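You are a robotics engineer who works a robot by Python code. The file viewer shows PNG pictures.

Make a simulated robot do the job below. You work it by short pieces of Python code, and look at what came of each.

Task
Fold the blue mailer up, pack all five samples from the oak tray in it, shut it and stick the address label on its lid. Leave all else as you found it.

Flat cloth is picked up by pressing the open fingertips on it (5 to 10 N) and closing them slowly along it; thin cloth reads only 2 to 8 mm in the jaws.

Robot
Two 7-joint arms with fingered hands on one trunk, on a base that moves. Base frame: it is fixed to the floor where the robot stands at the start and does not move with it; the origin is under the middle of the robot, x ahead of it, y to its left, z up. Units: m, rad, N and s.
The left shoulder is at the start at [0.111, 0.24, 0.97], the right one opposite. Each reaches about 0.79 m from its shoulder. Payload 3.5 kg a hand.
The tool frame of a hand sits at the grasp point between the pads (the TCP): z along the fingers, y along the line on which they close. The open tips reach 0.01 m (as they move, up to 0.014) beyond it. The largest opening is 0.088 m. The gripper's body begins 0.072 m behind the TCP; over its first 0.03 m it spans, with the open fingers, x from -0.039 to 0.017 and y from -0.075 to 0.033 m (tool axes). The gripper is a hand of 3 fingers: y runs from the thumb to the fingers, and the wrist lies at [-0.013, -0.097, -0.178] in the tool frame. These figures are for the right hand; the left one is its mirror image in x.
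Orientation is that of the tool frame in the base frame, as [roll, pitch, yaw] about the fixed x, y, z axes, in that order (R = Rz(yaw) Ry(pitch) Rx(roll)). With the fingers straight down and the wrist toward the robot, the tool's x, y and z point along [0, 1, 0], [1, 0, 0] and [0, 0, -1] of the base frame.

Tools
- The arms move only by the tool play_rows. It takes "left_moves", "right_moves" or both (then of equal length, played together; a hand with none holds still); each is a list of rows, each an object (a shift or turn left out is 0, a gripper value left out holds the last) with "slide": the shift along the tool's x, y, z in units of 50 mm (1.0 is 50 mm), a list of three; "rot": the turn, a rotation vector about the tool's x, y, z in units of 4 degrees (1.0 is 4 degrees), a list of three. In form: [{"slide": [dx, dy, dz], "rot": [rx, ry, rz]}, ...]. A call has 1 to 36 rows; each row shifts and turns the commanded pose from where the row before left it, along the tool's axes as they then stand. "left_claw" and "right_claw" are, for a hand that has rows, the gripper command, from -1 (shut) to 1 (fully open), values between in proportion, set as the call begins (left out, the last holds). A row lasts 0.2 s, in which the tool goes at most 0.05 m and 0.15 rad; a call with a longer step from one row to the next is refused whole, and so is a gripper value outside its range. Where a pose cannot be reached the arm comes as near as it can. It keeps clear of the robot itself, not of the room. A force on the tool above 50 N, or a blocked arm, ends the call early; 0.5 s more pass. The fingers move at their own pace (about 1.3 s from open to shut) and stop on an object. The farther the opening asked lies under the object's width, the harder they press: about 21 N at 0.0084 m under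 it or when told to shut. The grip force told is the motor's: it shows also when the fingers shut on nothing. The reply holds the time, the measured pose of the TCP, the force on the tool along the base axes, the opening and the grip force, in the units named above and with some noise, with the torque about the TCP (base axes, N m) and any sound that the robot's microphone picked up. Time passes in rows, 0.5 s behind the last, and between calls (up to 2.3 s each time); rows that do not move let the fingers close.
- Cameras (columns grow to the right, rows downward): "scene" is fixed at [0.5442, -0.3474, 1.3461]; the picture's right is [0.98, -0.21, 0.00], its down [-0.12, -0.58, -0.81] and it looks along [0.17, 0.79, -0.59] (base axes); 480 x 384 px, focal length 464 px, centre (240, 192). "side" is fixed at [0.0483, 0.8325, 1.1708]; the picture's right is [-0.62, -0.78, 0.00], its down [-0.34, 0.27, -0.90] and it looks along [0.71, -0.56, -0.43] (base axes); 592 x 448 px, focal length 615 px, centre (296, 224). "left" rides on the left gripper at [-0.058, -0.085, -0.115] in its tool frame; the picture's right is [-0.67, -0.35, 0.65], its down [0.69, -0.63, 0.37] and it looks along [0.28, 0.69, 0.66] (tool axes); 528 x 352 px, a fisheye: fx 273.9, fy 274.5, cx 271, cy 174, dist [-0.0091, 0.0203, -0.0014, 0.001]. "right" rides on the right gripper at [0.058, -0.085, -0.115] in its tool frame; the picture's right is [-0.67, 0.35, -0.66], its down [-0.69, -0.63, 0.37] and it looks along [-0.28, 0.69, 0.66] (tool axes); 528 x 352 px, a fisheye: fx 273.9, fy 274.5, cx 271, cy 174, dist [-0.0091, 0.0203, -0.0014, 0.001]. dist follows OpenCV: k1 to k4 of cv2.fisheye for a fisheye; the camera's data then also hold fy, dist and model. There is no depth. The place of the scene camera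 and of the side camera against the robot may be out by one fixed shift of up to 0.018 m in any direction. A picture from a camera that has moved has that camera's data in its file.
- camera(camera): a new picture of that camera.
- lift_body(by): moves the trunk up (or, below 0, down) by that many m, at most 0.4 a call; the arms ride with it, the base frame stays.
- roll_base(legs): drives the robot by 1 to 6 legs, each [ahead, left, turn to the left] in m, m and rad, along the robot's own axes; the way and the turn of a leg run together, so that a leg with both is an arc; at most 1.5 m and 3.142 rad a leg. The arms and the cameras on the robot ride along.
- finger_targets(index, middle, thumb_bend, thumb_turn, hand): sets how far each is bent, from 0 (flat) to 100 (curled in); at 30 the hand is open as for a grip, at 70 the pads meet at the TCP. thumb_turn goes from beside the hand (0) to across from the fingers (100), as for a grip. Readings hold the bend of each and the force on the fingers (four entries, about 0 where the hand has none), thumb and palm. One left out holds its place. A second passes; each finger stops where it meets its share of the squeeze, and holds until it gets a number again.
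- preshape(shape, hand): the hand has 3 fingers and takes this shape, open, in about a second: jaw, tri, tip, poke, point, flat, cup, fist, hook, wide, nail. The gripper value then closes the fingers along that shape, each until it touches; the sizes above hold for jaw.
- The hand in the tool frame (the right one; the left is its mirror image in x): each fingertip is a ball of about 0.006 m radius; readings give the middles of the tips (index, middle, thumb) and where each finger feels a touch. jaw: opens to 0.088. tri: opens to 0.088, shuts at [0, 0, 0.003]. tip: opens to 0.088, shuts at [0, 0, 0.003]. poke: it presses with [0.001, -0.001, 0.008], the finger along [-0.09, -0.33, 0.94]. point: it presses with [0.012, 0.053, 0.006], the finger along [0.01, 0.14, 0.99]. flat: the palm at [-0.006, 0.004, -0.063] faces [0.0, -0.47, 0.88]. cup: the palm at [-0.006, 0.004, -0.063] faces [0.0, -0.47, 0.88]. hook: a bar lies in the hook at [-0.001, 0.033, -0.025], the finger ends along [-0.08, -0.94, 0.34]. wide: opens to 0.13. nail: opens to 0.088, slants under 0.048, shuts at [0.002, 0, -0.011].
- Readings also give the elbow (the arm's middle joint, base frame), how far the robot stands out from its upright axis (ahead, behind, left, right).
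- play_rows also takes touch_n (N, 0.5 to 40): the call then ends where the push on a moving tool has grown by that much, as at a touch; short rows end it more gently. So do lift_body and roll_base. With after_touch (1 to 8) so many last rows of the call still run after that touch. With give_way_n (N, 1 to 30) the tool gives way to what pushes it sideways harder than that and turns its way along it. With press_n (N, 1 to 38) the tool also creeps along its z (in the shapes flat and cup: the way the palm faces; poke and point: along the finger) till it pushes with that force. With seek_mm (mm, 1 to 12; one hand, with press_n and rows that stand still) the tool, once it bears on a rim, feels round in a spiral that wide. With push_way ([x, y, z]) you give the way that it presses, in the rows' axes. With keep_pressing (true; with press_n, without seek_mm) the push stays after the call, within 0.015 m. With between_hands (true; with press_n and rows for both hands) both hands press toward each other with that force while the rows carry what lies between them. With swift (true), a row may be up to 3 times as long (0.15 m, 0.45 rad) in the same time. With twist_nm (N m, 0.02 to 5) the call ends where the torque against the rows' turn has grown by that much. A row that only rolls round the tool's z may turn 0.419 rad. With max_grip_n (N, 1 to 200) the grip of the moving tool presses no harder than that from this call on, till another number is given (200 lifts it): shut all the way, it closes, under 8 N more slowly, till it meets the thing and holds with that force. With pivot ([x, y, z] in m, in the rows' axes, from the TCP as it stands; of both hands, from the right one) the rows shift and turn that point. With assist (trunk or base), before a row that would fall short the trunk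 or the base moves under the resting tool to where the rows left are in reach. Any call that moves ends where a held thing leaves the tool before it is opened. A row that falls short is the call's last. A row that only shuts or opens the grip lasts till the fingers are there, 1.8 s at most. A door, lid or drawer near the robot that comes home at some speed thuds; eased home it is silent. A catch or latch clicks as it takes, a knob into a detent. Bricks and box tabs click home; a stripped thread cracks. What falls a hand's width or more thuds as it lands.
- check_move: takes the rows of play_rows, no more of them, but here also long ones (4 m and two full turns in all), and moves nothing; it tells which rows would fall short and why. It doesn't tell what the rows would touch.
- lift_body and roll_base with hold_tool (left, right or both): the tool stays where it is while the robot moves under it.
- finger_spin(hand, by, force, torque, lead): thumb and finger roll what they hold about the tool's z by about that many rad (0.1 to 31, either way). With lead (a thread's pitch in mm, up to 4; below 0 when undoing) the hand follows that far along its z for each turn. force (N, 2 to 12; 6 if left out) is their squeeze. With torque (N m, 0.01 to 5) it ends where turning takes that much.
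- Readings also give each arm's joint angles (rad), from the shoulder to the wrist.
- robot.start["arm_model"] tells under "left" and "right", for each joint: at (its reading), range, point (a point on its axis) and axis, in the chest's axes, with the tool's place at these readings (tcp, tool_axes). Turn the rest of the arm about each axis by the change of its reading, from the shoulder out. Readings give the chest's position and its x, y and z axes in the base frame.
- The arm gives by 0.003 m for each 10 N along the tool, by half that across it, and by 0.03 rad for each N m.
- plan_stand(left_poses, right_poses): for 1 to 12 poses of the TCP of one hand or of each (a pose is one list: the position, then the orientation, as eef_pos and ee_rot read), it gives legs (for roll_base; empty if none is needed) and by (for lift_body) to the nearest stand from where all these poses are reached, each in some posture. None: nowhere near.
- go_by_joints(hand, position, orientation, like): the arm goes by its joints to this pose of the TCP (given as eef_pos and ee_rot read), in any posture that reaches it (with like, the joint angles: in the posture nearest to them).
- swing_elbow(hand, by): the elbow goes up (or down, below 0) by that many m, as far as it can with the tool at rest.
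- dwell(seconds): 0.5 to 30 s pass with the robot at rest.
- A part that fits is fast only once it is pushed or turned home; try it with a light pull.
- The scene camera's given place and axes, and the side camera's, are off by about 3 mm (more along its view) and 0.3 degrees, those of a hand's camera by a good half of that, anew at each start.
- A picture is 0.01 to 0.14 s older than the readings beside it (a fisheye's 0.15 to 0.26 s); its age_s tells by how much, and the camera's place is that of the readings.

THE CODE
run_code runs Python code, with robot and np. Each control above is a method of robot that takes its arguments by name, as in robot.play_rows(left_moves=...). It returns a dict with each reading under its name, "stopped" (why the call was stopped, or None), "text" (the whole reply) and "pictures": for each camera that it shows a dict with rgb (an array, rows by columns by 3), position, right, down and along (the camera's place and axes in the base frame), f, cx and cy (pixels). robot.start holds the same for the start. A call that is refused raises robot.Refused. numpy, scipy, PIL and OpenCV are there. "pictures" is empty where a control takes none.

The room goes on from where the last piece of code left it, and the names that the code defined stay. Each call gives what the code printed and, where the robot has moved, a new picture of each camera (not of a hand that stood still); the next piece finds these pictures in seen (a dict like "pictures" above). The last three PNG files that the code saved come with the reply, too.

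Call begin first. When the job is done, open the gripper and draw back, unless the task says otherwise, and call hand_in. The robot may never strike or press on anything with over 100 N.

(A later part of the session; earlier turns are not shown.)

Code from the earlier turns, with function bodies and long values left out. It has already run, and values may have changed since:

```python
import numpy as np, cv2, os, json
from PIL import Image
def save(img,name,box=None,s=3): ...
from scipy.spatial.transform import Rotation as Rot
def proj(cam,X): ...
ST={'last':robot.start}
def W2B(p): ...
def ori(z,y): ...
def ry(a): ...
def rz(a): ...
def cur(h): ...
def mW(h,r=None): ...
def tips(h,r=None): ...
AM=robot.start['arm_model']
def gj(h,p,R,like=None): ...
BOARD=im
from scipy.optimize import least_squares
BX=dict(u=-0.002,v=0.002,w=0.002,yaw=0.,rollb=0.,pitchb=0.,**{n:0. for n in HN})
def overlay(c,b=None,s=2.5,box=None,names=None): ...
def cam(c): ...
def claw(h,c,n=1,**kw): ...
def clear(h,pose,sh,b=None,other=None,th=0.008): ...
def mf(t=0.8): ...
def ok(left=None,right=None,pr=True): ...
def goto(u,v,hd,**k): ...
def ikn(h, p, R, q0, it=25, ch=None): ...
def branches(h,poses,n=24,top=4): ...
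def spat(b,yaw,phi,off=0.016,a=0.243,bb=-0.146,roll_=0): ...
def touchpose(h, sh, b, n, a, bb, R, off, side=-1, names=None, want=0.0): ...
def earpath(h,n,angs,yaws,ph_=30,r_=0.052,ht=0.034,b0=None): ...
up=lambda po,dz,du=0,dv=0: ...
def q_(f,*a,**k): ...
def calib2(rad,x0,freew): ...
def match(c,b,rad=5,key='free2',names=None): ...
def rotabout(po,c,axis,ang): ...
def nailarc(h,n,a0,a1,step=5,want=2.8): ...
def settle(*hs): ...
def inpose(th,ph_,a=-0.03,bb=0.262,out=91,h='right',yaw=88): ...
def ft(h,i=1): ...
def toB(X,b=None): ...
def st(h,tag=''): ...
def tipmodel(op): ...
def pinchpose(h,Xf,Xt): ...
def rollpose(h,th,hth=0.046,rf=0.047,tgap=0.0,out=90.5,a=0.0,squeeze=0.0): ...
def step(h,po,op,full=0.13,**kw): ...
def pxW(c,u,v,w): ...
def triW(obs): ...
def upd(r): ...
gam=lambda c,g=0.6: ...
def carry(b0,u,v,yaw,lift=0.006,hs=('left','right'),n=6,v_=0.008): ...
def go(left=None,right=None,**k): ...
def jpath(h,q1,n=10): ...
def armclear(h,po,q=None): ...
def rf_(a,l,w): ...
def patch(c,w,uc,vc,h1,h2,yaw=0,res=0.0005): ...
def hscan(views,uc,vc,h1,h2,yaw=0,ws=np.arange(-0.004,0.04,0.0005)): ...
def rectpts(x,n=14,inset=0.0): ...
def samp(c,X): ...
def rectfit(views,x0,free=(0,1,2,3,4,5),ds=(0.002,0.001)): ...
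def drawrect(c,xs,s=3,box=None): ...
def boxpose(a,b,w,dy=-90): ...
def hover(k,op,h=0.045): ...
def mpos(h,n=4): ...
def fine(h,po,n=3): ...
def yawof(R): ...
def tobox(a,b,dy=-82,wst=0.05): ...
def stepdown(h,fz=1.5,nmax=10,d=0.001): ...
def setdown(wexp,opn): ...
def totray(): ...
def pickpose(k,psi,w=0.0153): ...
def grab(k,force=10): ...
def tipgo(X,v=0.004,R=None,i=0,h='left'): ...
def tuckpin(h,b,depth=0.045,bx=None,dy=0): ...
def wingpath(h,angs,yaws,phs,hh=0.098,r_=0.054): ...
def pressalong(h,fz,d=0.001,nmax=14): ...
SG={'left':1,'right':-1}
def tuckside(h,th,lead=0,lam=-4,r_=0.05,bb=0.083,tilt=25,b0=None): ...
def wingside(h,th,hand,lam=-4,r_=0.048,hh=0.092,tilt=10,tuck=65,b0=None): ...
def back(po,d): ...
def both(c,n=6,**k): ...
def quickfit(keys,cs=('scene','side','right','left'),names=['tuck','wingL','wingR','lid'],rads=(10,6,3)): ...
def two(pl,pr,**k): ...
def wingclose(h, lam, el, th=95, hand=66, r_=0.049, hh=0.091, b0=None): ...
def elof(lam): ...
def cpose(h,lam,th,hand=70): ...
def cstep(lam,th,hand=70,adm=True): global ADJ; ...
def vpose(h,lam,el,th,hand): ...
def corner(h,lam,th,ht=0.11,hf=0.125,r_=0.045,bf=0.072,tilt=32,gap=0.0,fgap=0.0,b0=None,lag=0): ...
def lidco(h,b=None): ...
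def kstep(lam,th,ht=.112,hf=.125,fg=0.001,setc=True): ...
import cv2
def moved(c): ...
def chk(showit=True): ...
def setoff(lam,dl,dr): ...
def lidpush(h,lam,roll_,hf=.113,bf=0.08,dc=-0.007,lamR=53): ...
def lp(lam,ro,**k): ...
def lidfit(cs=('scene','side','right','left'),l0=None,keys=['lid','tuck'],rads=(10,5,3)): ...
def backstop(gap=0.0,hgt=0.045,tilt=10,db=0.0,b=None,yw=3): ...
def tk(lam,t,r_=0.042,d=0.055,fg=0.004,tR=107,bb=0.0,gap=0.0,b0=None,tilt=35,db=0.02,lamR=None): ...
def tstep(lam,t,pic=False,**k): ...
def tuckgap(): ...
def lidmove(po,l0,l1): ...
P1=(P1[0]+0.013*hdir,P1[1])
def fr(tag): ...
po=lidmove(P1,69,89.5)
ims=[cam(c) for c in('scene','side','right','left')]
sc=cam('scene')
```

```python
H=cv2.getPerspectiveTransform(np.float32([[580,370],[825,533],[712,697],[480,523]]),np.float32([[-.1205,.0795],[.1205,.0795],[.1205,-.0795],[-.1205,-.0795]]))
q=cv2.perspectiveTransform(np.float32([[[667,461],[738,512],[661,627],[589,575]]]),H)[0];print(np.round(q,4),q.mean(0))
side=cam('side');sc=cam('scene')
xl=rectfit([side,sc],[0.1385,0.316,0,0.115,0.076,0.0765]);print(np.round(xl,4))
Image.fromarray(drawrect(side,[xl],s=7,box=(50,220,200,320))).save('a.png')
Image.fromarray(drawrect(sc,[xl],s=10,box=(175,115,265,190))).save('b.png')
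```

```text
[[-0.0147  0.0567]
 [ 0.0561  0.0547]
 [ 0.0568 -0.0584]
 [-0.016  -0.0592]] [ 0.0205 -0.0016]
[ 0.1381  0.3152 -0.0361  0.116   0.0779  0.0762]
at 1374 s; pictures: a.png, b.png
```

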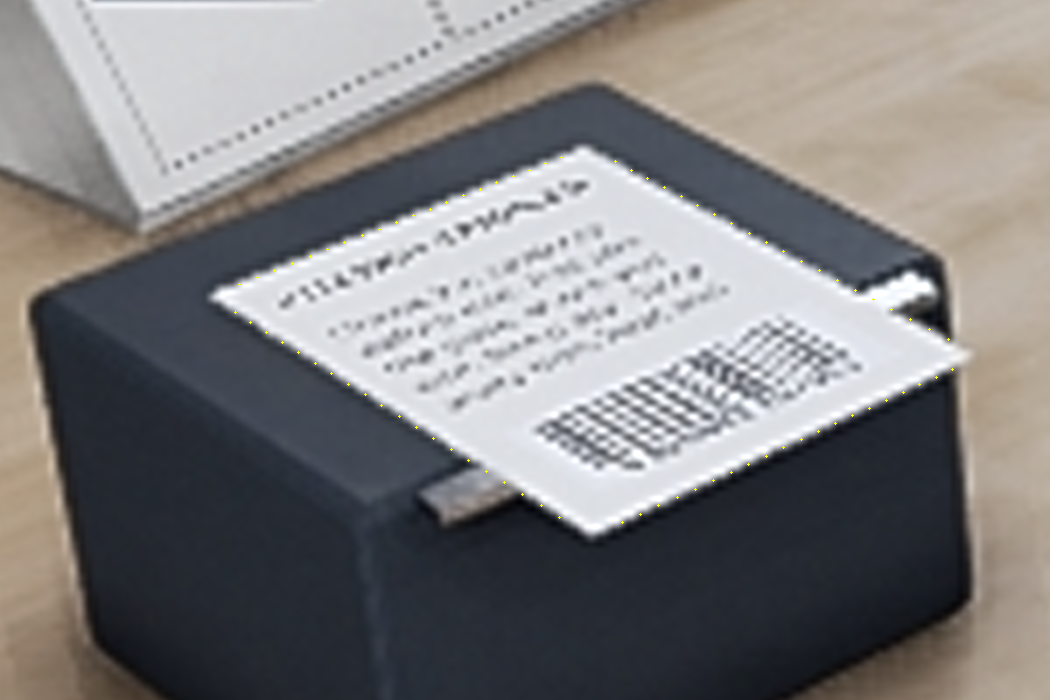

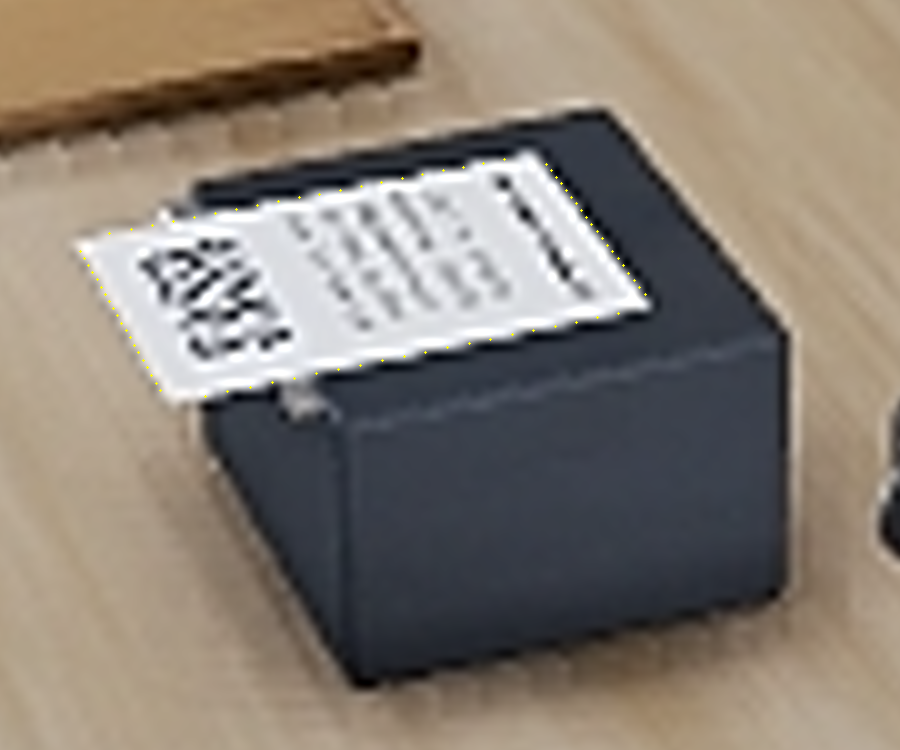

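```python
two(up(mW('left'),0.03,-0.08,0.05),up(mW('right'),0.04,0.0,-0.08),v=0.03)
goto(-0.48,0.03,-4.0)
def labR(pitch=0,yaw=0): return rz(yaw)@ry(pitch)@ori([1,0,0],[0,0,-1])
GRIP=(np.array([0.081+0.010-0.003,0.3152,0.0762]),labR())
PLab=[up(GRIP,0.12,-0.06),up(GRIP,0,-0.06),GRIP,up(GRIP,0.05,-0.03)]
print({h:np.round(ST['last'][h+'_joint angles'],2) for h in SG})
for yw in (0,-15,-30):
    print(yw);out=branches('left',[(p,labR(0,yw)) for p,_ in PLab],n=40)
print(clear('left',GRIP,-0.5,th=0.02))
```

```text
base at [-0.4806  0.0295] heading -3.7 None []
{'left': array([ 1.69,  1.18, -1.45,  1.69, -1.16,  1.22,  2.03]), 'right': array([ 1.18,  1.28, -0.89,  2.41,  1.5 , -1.14,  1.68])}
0
  score 0.13 [ 0.2   1.03 -0.23  2.38  0.74 -1.51 -1.75] -> [ 0.31  1.09 -0.54  2.16  0.48 -1.23 -1.64] err 0.0000 elbow w 0.21 minq6 1.08
  score 0.10 [ 0.73  1.53 -0.98  2.41  0.6  -1.29 -1.19] -> [ 0.66  1.33 -1.02  2.18  0.41 -1.19 -1.25] err 0.0000 elbow w 0.29 minq6 1.06
  score 0.09 [ 1.22  1.59 -1.54  2.42  0.51 -1.25 -0.99] -> [ 0.92  1.39 -1.34  2.19  0.36 -1.18 -1.07] err 0.0000 elbow w 0.33 minq6 1.07
  score -19.84 [-0.97  2.47  0.54  2.3   0.39 -1.09 -0.51] -> [-1.12  2.54  0.59  2.07  0.23 -1.1  -0.29] err 0.1987 elbow w 0.50 minq6 1.09
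-15
  score 0.19 [ 0.07  0.74  0.11  2.33  1.01 -1.4  -2.45] -> [ 0.28  1.27 -0.55  2.12  0.51 -0.8  -1.91] err 0.0000 elbow w 0.20 minq6 0.71
  score 0.18 [ 0.17  1.43 -0.33  2.33  0.7  -0.92 -1.86] -> [ 0.41  1.37 -0.73  2.12  0.41 -0.76 -1.73] err 0.0000 elbow w 0.27 minq6 0.67
  score 0.15 [ 0.74  1.69 -1.05  2.36  0.4  -0.79 -1.42] -> [ 0.7   1.48 -1.11  2.14  0.23 -0.74 -1.42] err 0.0000 elbow w 0.32 minq6 0.65
  score 0.14 [ 1.35  1.72 -1.75  2.37  0.22 -0.77 -1.2 ] -> [ 0.97  1.51 -1.45  2.14  0.11 -0.74 -1.21] err 0.0000 elbow w 0.36 minq6 0.67
-30
  score 0.30 [ 0.03  0.86  0.17  2.21 -2.47  1.22 -0.38] -> [ 0.09  1.01 -0.14  2.   -2.38  0.79 -0.2 ] err 0.0000 elbow w 0.19 minq6 0.74
  score 0.30 [ 0.08  1.56 -0.28  2.22 -2.44  0.49  0.49] -> [ 0.12  1.13 -0.25  2.   -2.38  0.67 -0.04] err 0.0000 elbow w 0.23 minq6 0.53
  score 0.27 [ 0.5   1.75 -0.81  2.24  0.48 -0.34 -1.9 ] -> [ 0.71  1.55 -1.14  2.03  0.16 -0.3  -1.71] err 0.0000 elbow w 0.33 minq6 0.23
  score 0.25 [ 1.17  1.8  -1.57  2.26  0.09 -0.31 -1.49] -> [ 0.96  1.57 -1.45  2.03 -0.18 -0.31 -1.32] err 0.0000 elbow w 0.36 minq6 0.24
{'printer': ('index', 14.2), 'label': ('index', 5.2)}
at 1378 s; pictures: scene, right, left, side
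```

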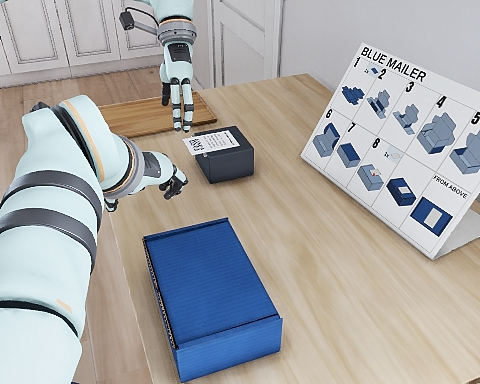

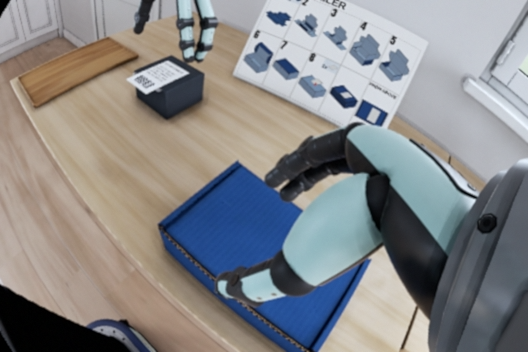

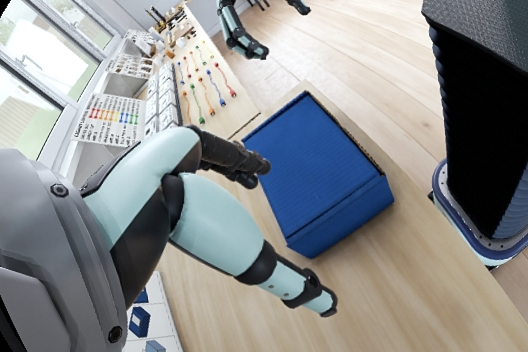

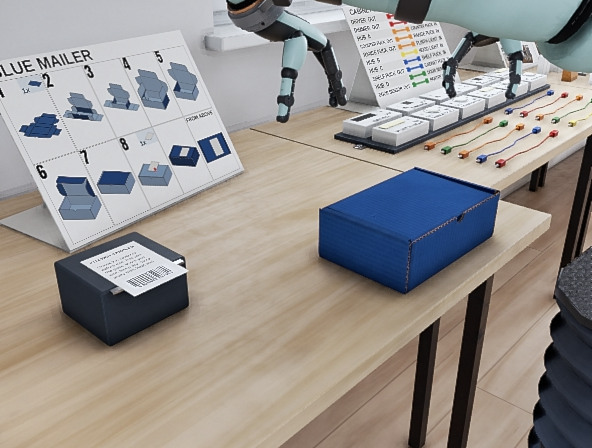

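```python
goto(-0.56,0.03,-4.0)
print({h:np.round(mW(h)[0],3) for h in SG})
out=branches('left',PLab,n=40,top=6)
print(ok(left=[up(PLab[0],0.08,-0.02)]+PLab))
print([ (j['range']) for j in AM['left']['joints']] if 'joints' in AM['left'] else AM['left'].keys())
```

```text
base at [-0.5574  0.0328] heading -4.4 None []
{'left': array([-0.061,  0.131,  0.257]), 'right': array([-0.161, -0.083,  0.255])}
  score 0.40 [ 0.35  0.6  -0.03  2.12  0.76 -1.59 -2.19] -> [ 0.49  0.98 -0.53  1.89  0.57 -1.15 -1.82] err 0.0000 elbow w 0.17 minq6 0.98
  score 0.37 [ 0.83  1.39 -0.94  2.14  0.7  -1.18 -1.4 ] -> [ 0.81  1.23 -1.04  1.91  0.5  -1.04 -1.42] err 0.0000 elbow w 0.29 minq6 0.91
  score 0.36 [ 1.51  1.46 -1.79  2.15  0.55 -1.05 -1.04] -> [ 1.1   1.29 -1.43  1.91  0.44 -1.   -1.17] err 0.0000 elbow w 0.34 minq6 0.87
  score -0.87 [ 1.98 -0.37  2.39  2.14  0.09 -1.4   1.79] -> [ 1.75 -0.37  2.31  1.9   0.18 -1.26  1.77] err 0.0090 elbow w 0.31 minq6 1.11
  score -2.27 [ 0.5  -0.12  0.46  2.12  2.62  1.75 -0.84] -> [ 0.43 -0.08  0.42  1.89  2.8   1.4  -0.66] err 0.0230 elbow w 0.10 minq6 1.16
  score -24.92 [-1.06  2.54  0.67  2.01  0.43 -0.86 -0.65] -> [-1.12  2.54  0.65  1.8   0.22 -0.85 -0.37] err 0.2495 elbow w 0.50 minq6 0.85
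['left hand would fall short: row 17, 18, 19, 20, 21, 22, 23, 24 (row 17: joint 5 at its end (1 is at the shoulder); short by 0.004 m and 0.052 rad; another posture of the arm reaches the last pose; with assist the robot looks for a place from which the rows are in reach)']
False
dict_keys(['at', 'range', 'point', 'axis', 'slides', 'tcp', 'tool_axes'])
at 1380 s; pictures: scene, right, left, side
```

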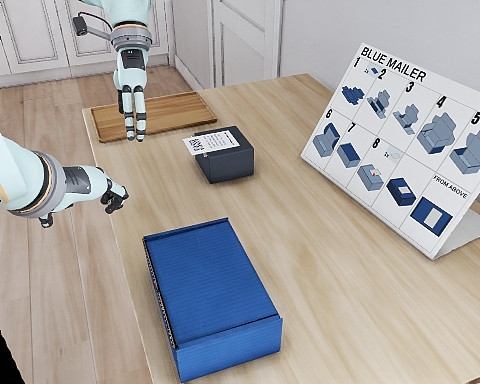

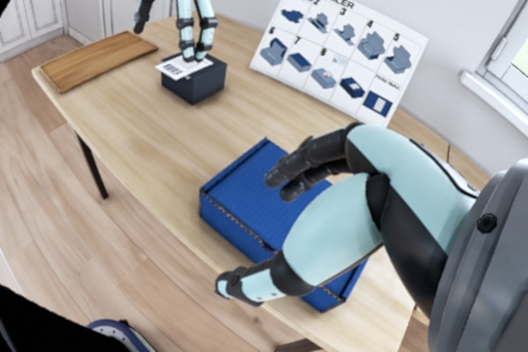

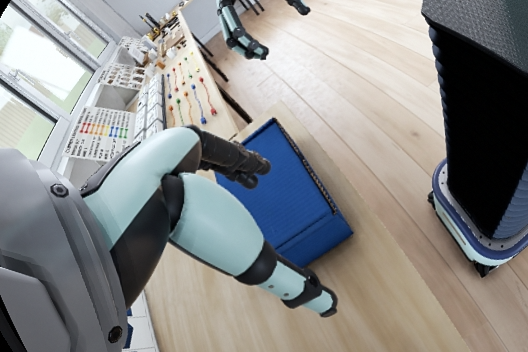

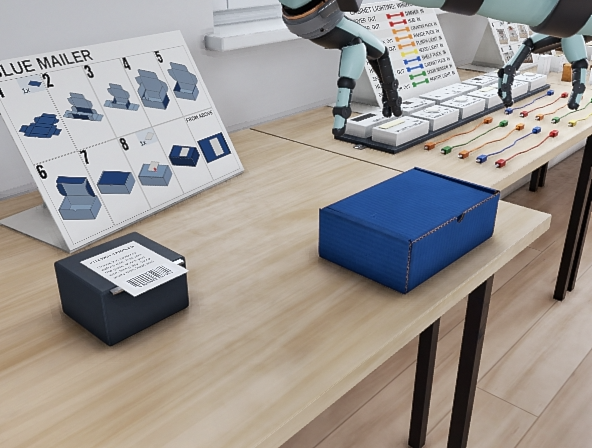

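```python
two((np.array([0.0,0.30,0.32]),mW('left')[1]),up(mW('right'),0.0,0.05,-0.15),v=0.04)
PH=(np.array([0.04,0.315,0.30]),labR())
q1,e=ikn('left',PH[0],PH[1],np.array([0.83,1.39,-0.94,2.14,0.7,-1.18,-1.4]),40);print(np.round(q1,2),e,np.round(ST['last']['left_joint angles'],2))
jpath('left',q1)
```

```text
[ 1.05  1.51 -0.88  2.18  1.07 -1.26 -1.52] 2.553553657817019e-14 [ 1.74  1.31 -1.49  1.19 -1.22  1.82  1.37]
   0.0 tcp [-0.    0.3   0.32] elbow [-0.24  0.46  0.49] wrist [0.04 0.4  0.5 ]
   0.1 tcp [0.03 0.26 0.32] elbow [-0.25  0.47  0.48] wrist [0.03 0.38 0.48]
   0.2 tcp [0.05 0.22 0.33] elbow [-0.25  0.48  0.47] wrist [0.02 0.37 0.46]
   0.3 tcp [0.08 0.2  0.35] elbow [-0.26  0.48  0.46] wrist [0.   0.36 0.45]
   0.4 tcp [0.1  0.19 0.38] elbow [-0.26  0.49  0.45] wrist [-0.01  0.35  0.43]
   0.5 tcp [0.12 0.21 0.4 ] elbow [-0.27  0.5   0.44] wrist [-0.03  0.34  0.42]
   0.6 tcp [0.12 0.23 0.4 ] elbow [-0.28  0.5   0.43] wrist [-0.05  0.33  0.42]
   0.7 tcp [0.12 0.26 0.39] elbow [-0.29  0.51  0.43] wrist [-0.07  0.33  0.41]
   0.8 tcp [0.1  0.28 0.36] elbow [-0.3   0.52  0.42] wrist [-0.09  0.32  0.4 ]
   0.9 tcp [0.08 0.3  0.33] elbow [-0.31  0.52  0.42] wrist [-0.11  0.31  0.4 ]
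   1.0 tcp [0.04 0.32 0.3 ] elbow [-0.32  0.53  0.42] wrist [-0.14  0.3   0.4 ]
at 1381 s; pictures: scene, right, left, side
```

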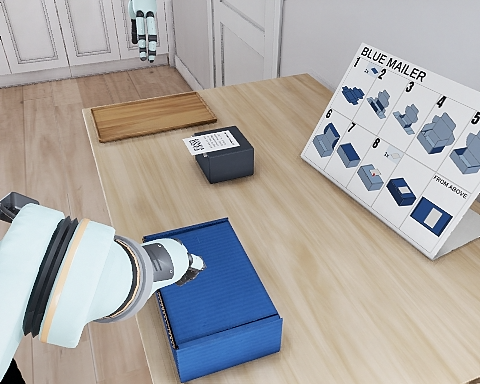

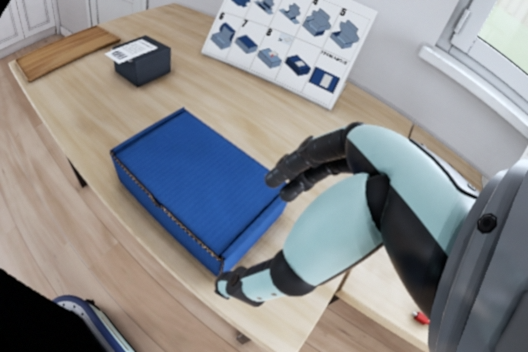

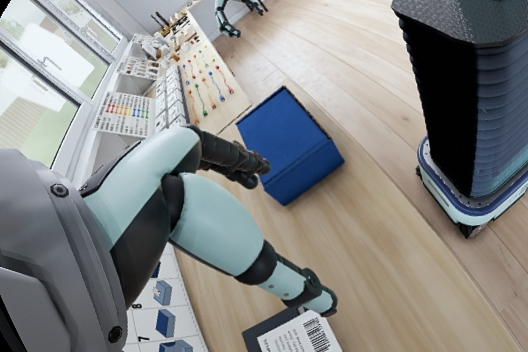

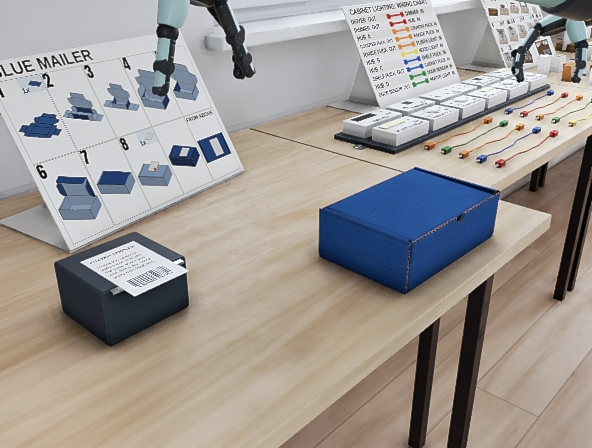

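```python
gj('left',PH[0],PH[1],like=q1)
go(left=[up(GRIP,0.08,-0.05),up(GRIP,0,-0.045)],lc=-0.45,v=0.025,hold=2)
print(mW('left')[0],ST['last']['left_fingertips'],np.round(ST['last']['left_joint angles'],2))
lc_=cam('left');side=cam('side');sc=cam('scene')
x2=rectfit([lc_],xl,free=(0,1,2),ds=(0.002,0.001));print(np.round(x2,4))
x3=rectfit([lc_,side,sc],xl,ds=(0.002,0.001));print(np.round(x3,4))
Image.fromarray(drawrect(lc_,[xl],s=2)).save('a.png');save(side['rgb'],'b.png',(40,170,320,370),4)
```

```text
[] q [1.044, 1.513, -0.871, 2.19, 1.065, -1.276, -1.51] want [ 1.05  1.51 -0.88  2.18  1.07 -1.26 -1.52] e 0.0000
  l p [0.0395 0.3146 0.2996] err [-0.5 -0.4 -0.4] rot err 0.1 F [ 0.3 -0.5 -0.5] w 0.0875 gf 0.1 ff [0.0, 0.0, 0.0, 0.0, 0.1, 0.0]
[0.0429 0.3161 0.0779] [[-0.0048, 0.0177, 0.003], [0.0093, 0.0182, 0.0041], [-0.0003, -0.0193, 0.0018]] [ 0.69  1.15 -1.03  1.85  0.32 -1.   -1.38]
[0.1352 0.318  0.5418 0.116  0.0779 0.0762]
[ 0.1387  0.3167 -0.0467  0.1164  0.0794  0.0752]
at 1388 s; pictures: scene, left, side, a.png, b.png
```

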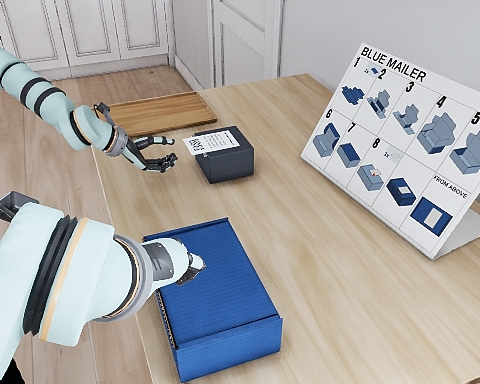

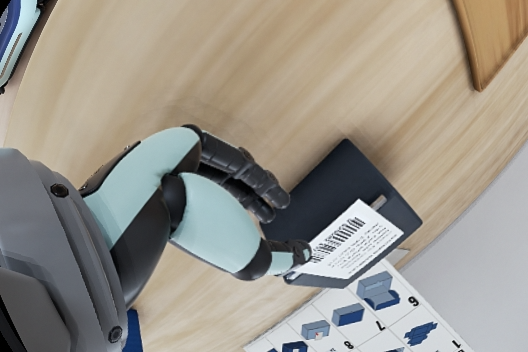

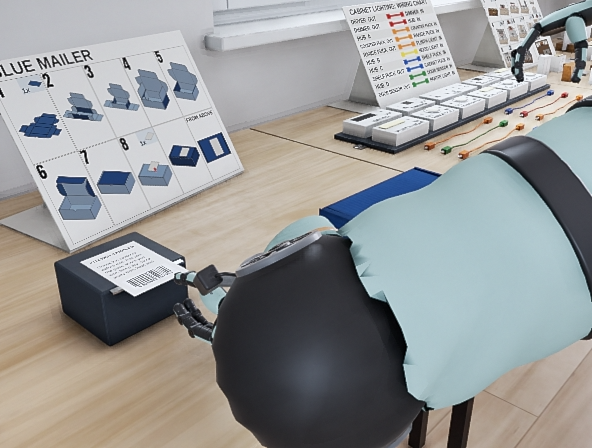

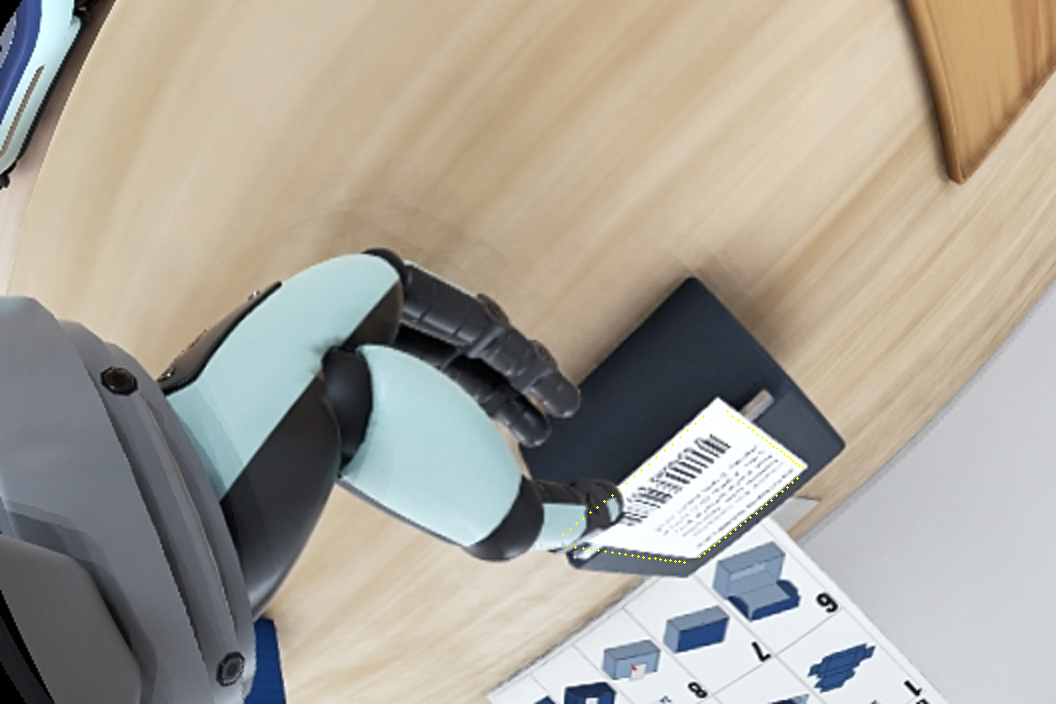

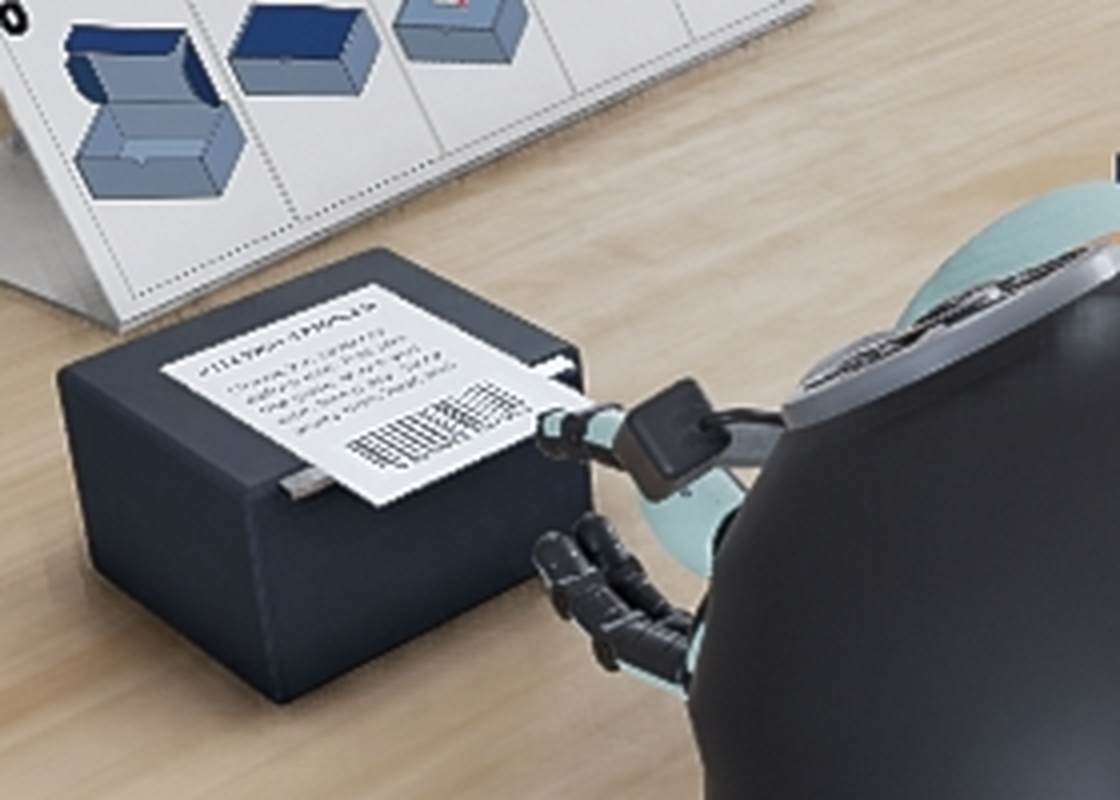

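```python
GRIP=(np.array([0.089,0.3165,0.0752]),labR())
go(left=GRIP,v=0.006,hold=2);print(mW('left')[0])
off=fine('left',GRIP);print(off,mpos('left',3)[0])
claw('left',-0.8,n=2,max_grip_n=7);print(ST['last']['left_fingertips'],ST['last']['left_finger forces'],mf(0.5)['left'])
claw('left',-1.0,n=5,max_grip_n=7);r=ST['last'];print(r['left_grip_width'],r['left_gripper_force'],r['left_fingertips'],r['left_finger forces'],mf(0.5)['left'],np.round(tips('left'),4))
lc_=cam('left');side=cam('side');sc=cam('scene')
save(lc_['rgb'],'a.png',(180,80,480,330),4);save(side['rgb'],'b.png',(40,200,260,370),5);save(sc['rgb'],'c.png',(130,100,270,200),7)
```

```text
[0.0884 0.3154 0.0767]
[-0.0007 -0.0011  0.0015] [0.0894 0.3187 0.0755]
[[-0.0057, 0.0085, 0.0025], [0.0085, 0.0103, 0.0032], [-0.0001, -0.0086, 0.0022]] [0.1, 0.1, 0.1, 0.0, 0.0, 0.0] [-0.32  0.24 -0.06]
0.0 6.8 [[-0.0048, 0.002, 0.0037], [0.0087, 0.0036, 0.0033], [-0.0003, -0.0058, 0.0034]] [6.5, 1.8, 0.0, 0.0, 8.7, 0.0] [-0.07 -0.09  0.51] [[0.0931 0.3234 0.0736]
 [0.0926 0.3099 0.072 ]
 [0.0927 0.319  0.0814]]
at 1398 s; pictures: scene, left, side, a.png, b.png, c.png
```

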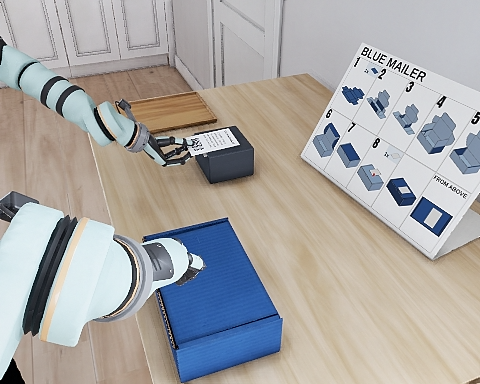

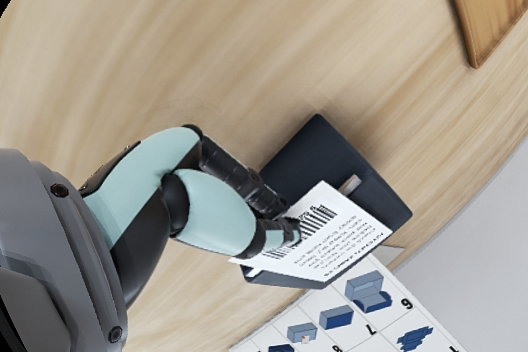

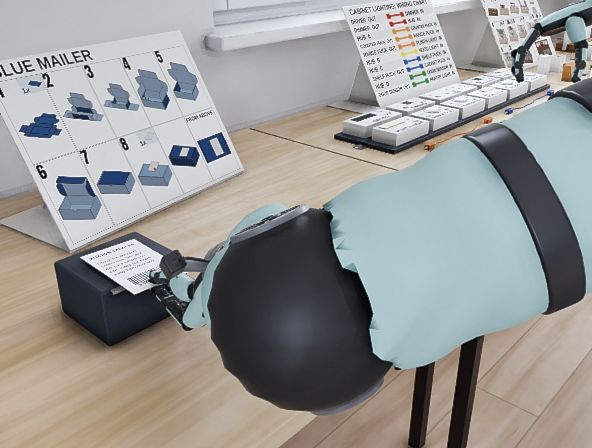

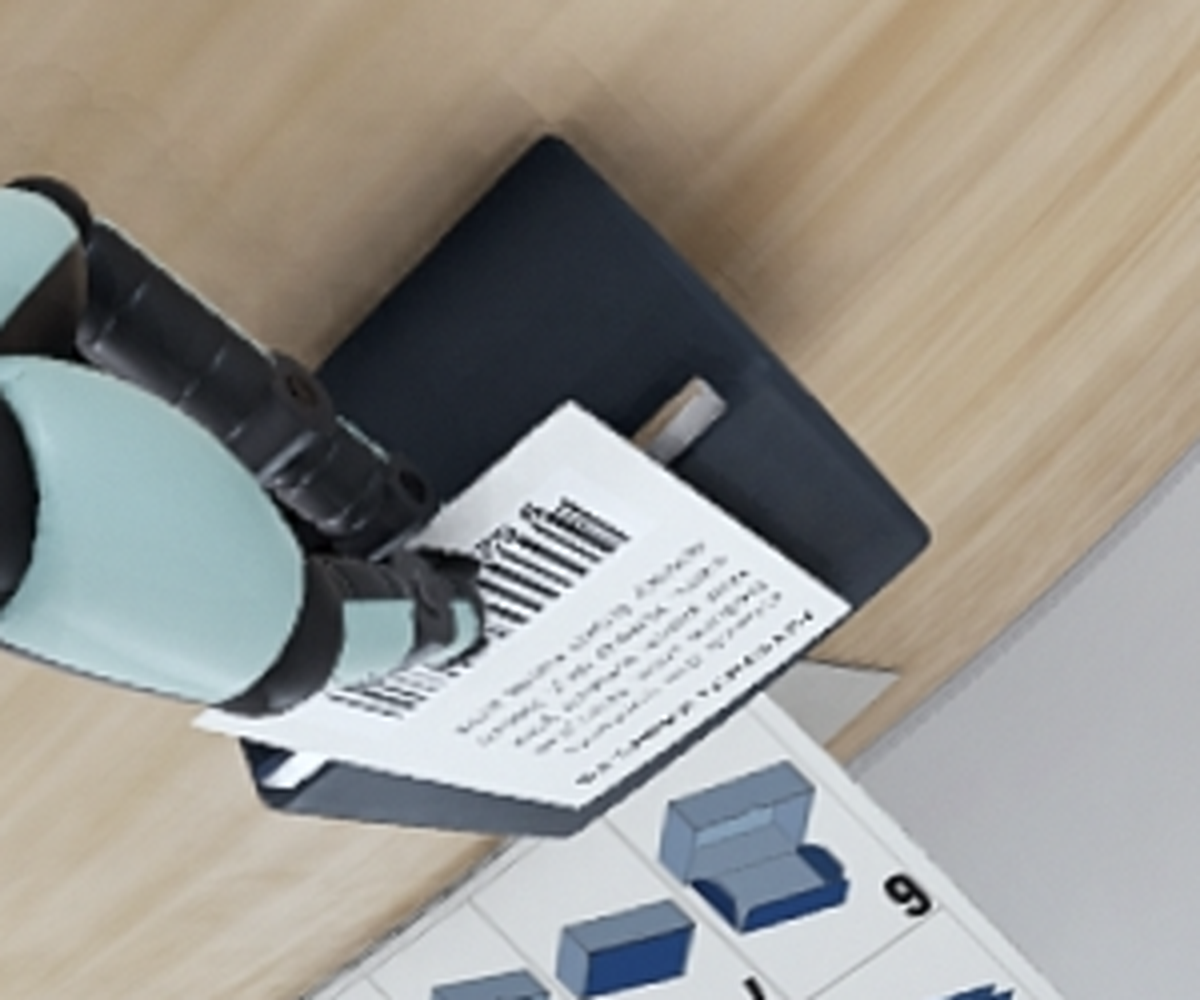

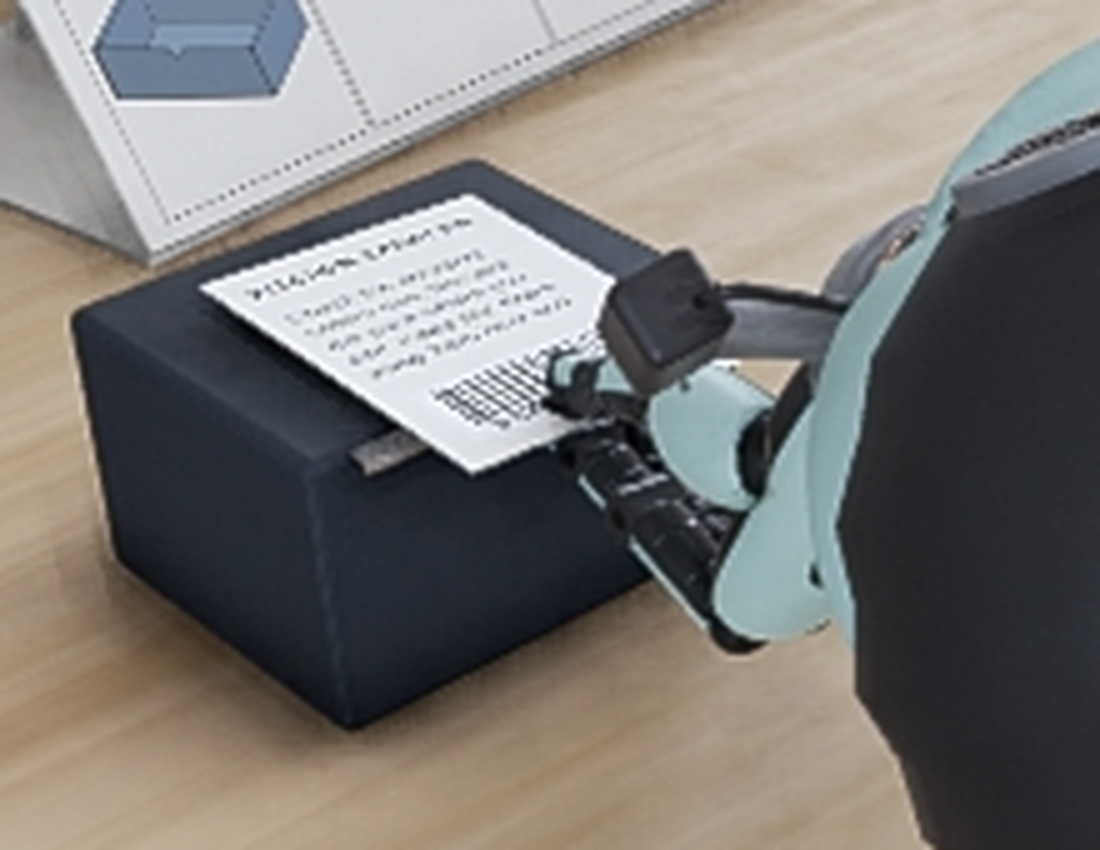

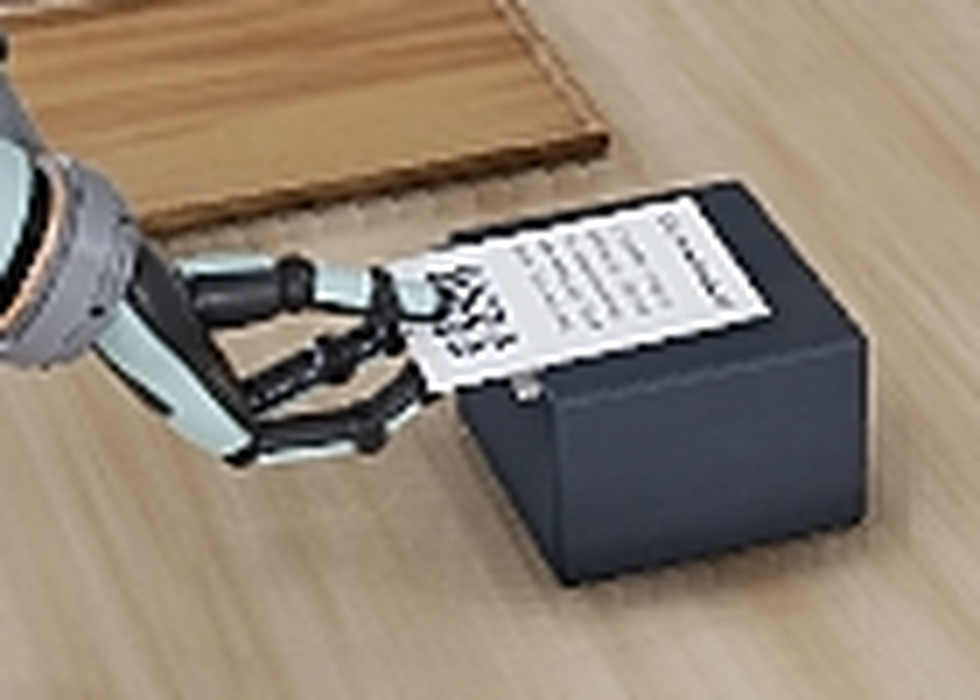

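```python
go(left=up(cur('left'),0.015),v=0.003,hold=1);print(mf(0.5)['left'])
go(left=up(cur('left'),0.06,-0.03,-0.10),v=0.012,hold=3)
print(mW('left')[0],ST['last']['left_finger forces'])
lc_=cam('left');side=cam('side');sc=cam('scene');rc_=cam('right')
save(lc_['rgb'],'a.png',(180,80,480,330),4);save(side['rgb'],'b.png',(100,120,360,320),4);save(sc['rgb'],'c.png',(130,90,290,210),7)
```

```text
[ 0.02 -0.2  -0.06]
[0.0591 0.2187 0.1508] [5.0, 2.8, 0.1, 0.0, 7.8, 0.0]
at 1402 s; pictures: scene, left, side, a.png, b.png, c.png
```

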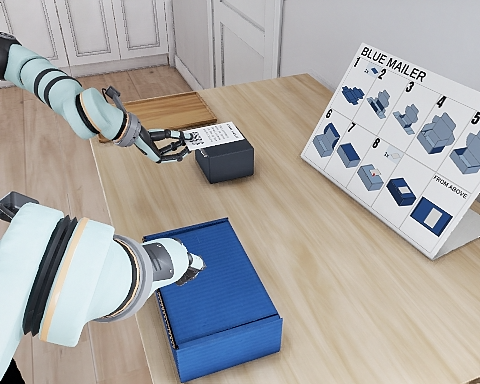

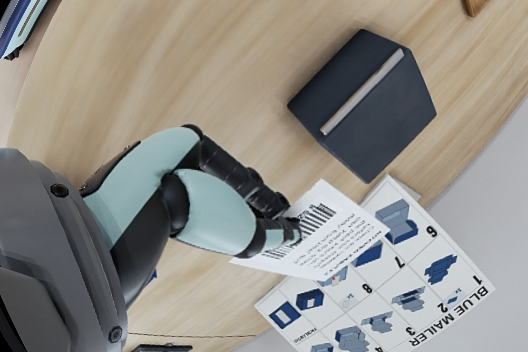

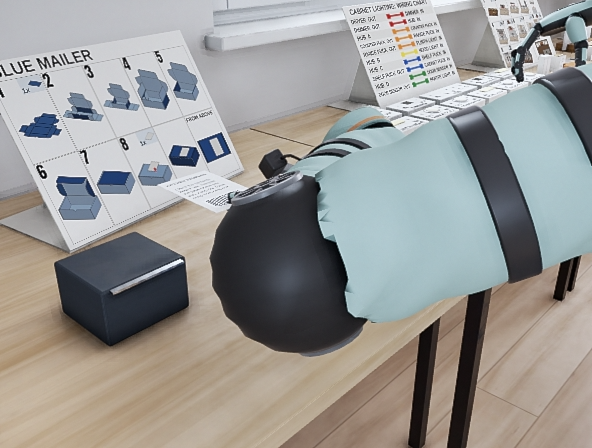

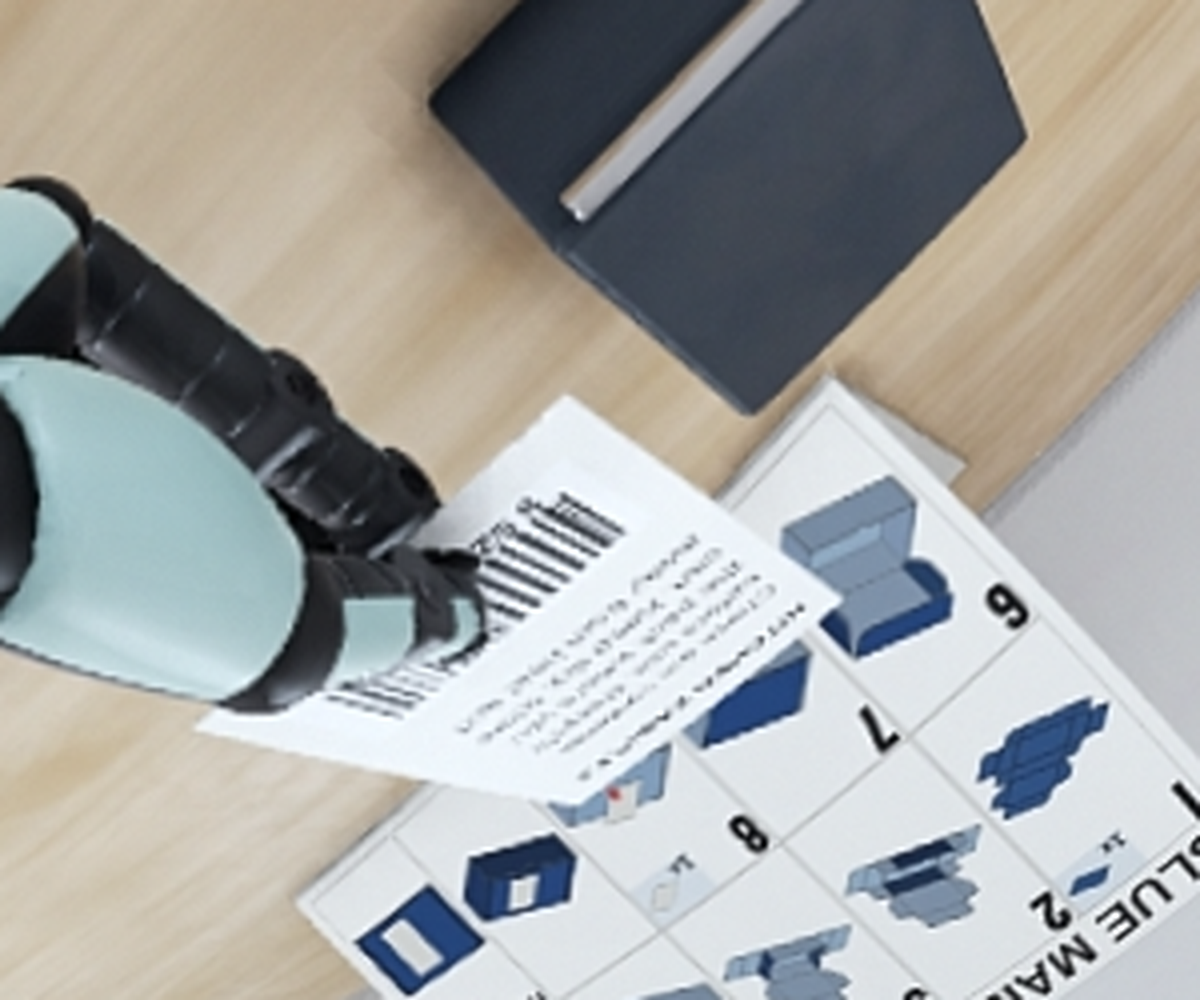

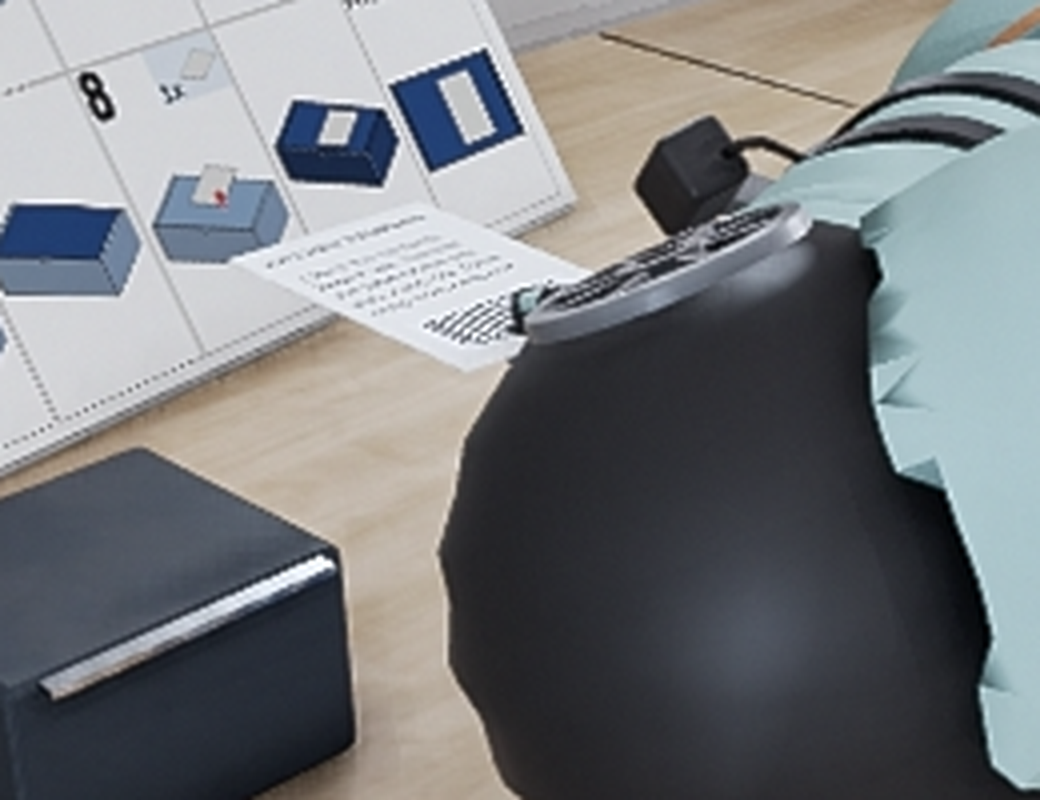

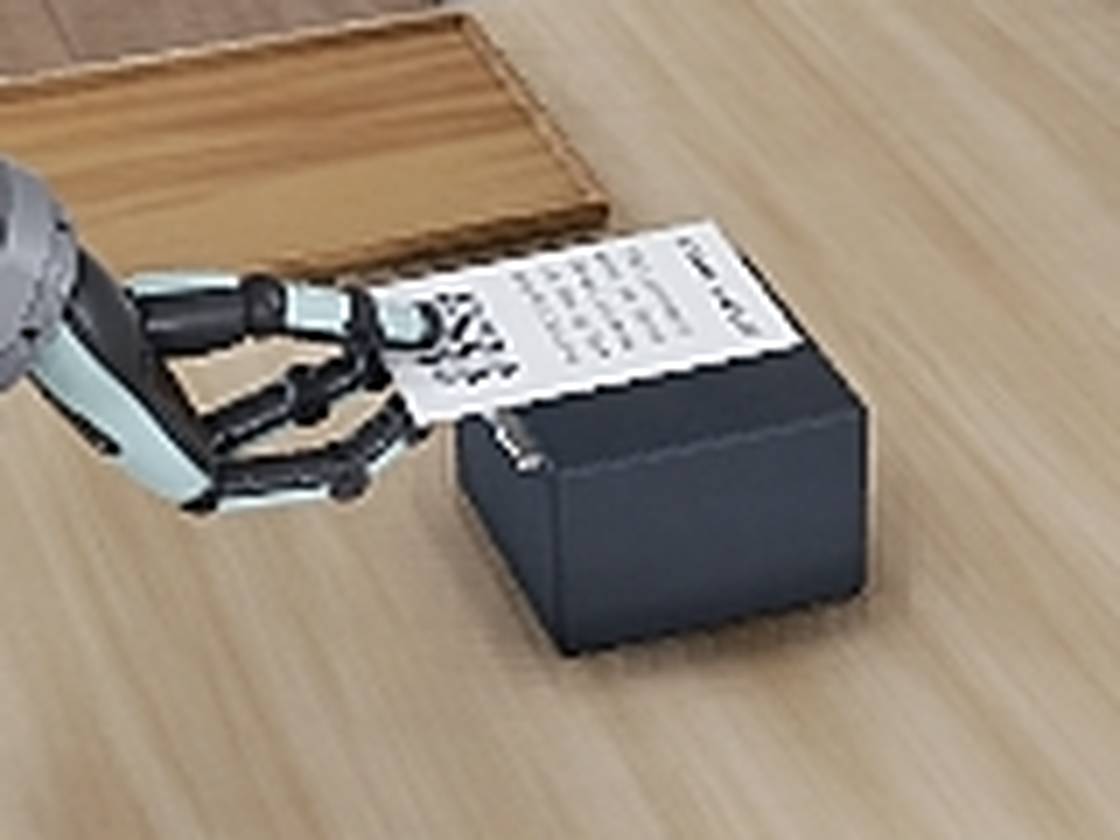

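```python
LC={'nl':(-1,1),'fl':(1,1),'fr':(1,-1),'nr':(-1,-1)};LL=np.array([0.115,0.0765])/2
def labpts(c,R): return {k:c+R@np.array([a*LL[0],b*LL[1],0]) for k,(a,b) in LC.items()}
def labfit(obs,x0):
    def f(x):
        P=labpts(x[:3],Rot.from_rotvec(x[3:]).as_matrix());return np.concatenate([proj(c,W2B(P[k]))-np.array(uv) for c,k,uv in obs])
    s=least_squares(f,x0,x_scale=[.001]*3+[.01]*3);print('res',np.round(s.fun,1));return s.x[:3],Rot.from_rotvec(s.x[3:]).as_matrix()
def cr(c,o,s,d): return [(c,k,(o[0]+x/s,o[1]+y/s)) for k,(x,y) in d.items()]
obs=cr(lc_,(180,80),4,dict(nl=(568,394),fl=(840,600),fr=(575,803),nr=(194,729)))+cr(side,(100,120),4,dict(fl=(228,259),fr=(425,203),nl=(464,371)))+cr(sc,(130,90),7,dict(fl=(712,222),fr=(808,342),nr=(420,421)))
cL,RL=labfit(obs,[0.108,0.217,0.152,0,0,0]);print(cL,np.degrees(Rot.from_matrix(RL).as_euler('xyz')))
c2,R2=labfit(obs[:4],[0.108,0.217,0.152,0,0,0]);print(c2,np.degrees(Rot.from_matrix(R2).as_euler('xyz')))
pH=mpos('left',3)[0];RH=mW('left')[1]
INH=((cL-pH)@RH,RH.T@RL);print(pH,INH[0],{k:np.round((v-pH)@RH,4) for k,v in labpts(cL,RL).items()})
# box pose, shut
ims=[cam(c) for c in('scene','side','right')]
BX.update(lid=90.5,tuck=90,wingL=90,wingR=90)
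xb=rectfit([ims[2],ims[0]],[-0.002,-0.0803,-2.0,0.159,0.241,0.079],free=(0,1,2));print(xb)
Image.fromarray(overlay(ims[2],s=2)).save('a.png')
```

```text
res [ 0.2  1.1 -0.3  0.6 -0.5  1.  -0.4 -0.2 -0.8  1.3 -1.9  0.5 -0.4  1.4 -0.2 -0.1 -1.2 -0.1 -1.   0. ]
[0.1087 0.2159 0.1529] [ 0.8757 -1.2285 -0.9313]
res [ 0.1  0.3 -0.  -0.4  0.1  0.4 -0.1 -0.3]
[0.1086 0.2164 0.1527] [ 0.6083 -1.0795 -0.6976]
[0.0592 0.2188 0.1508] [ 0.003  -0.0021  0.0496] {'nl': array([-0.0362, -0.0015, -0.0073]), 'fl': array([-0.0343, -0.0039,  0.1077]), 'fr': array([ 0.0422, -0.0027,  0.1064]), 'nr': array([ 0.0403, -0.0003, -0.0086])}
[-0.0043 -0.0782 -1.302   0.159   0.241   0.079 ]
at 1404 s; pictures: scene, left, side, a.png
```

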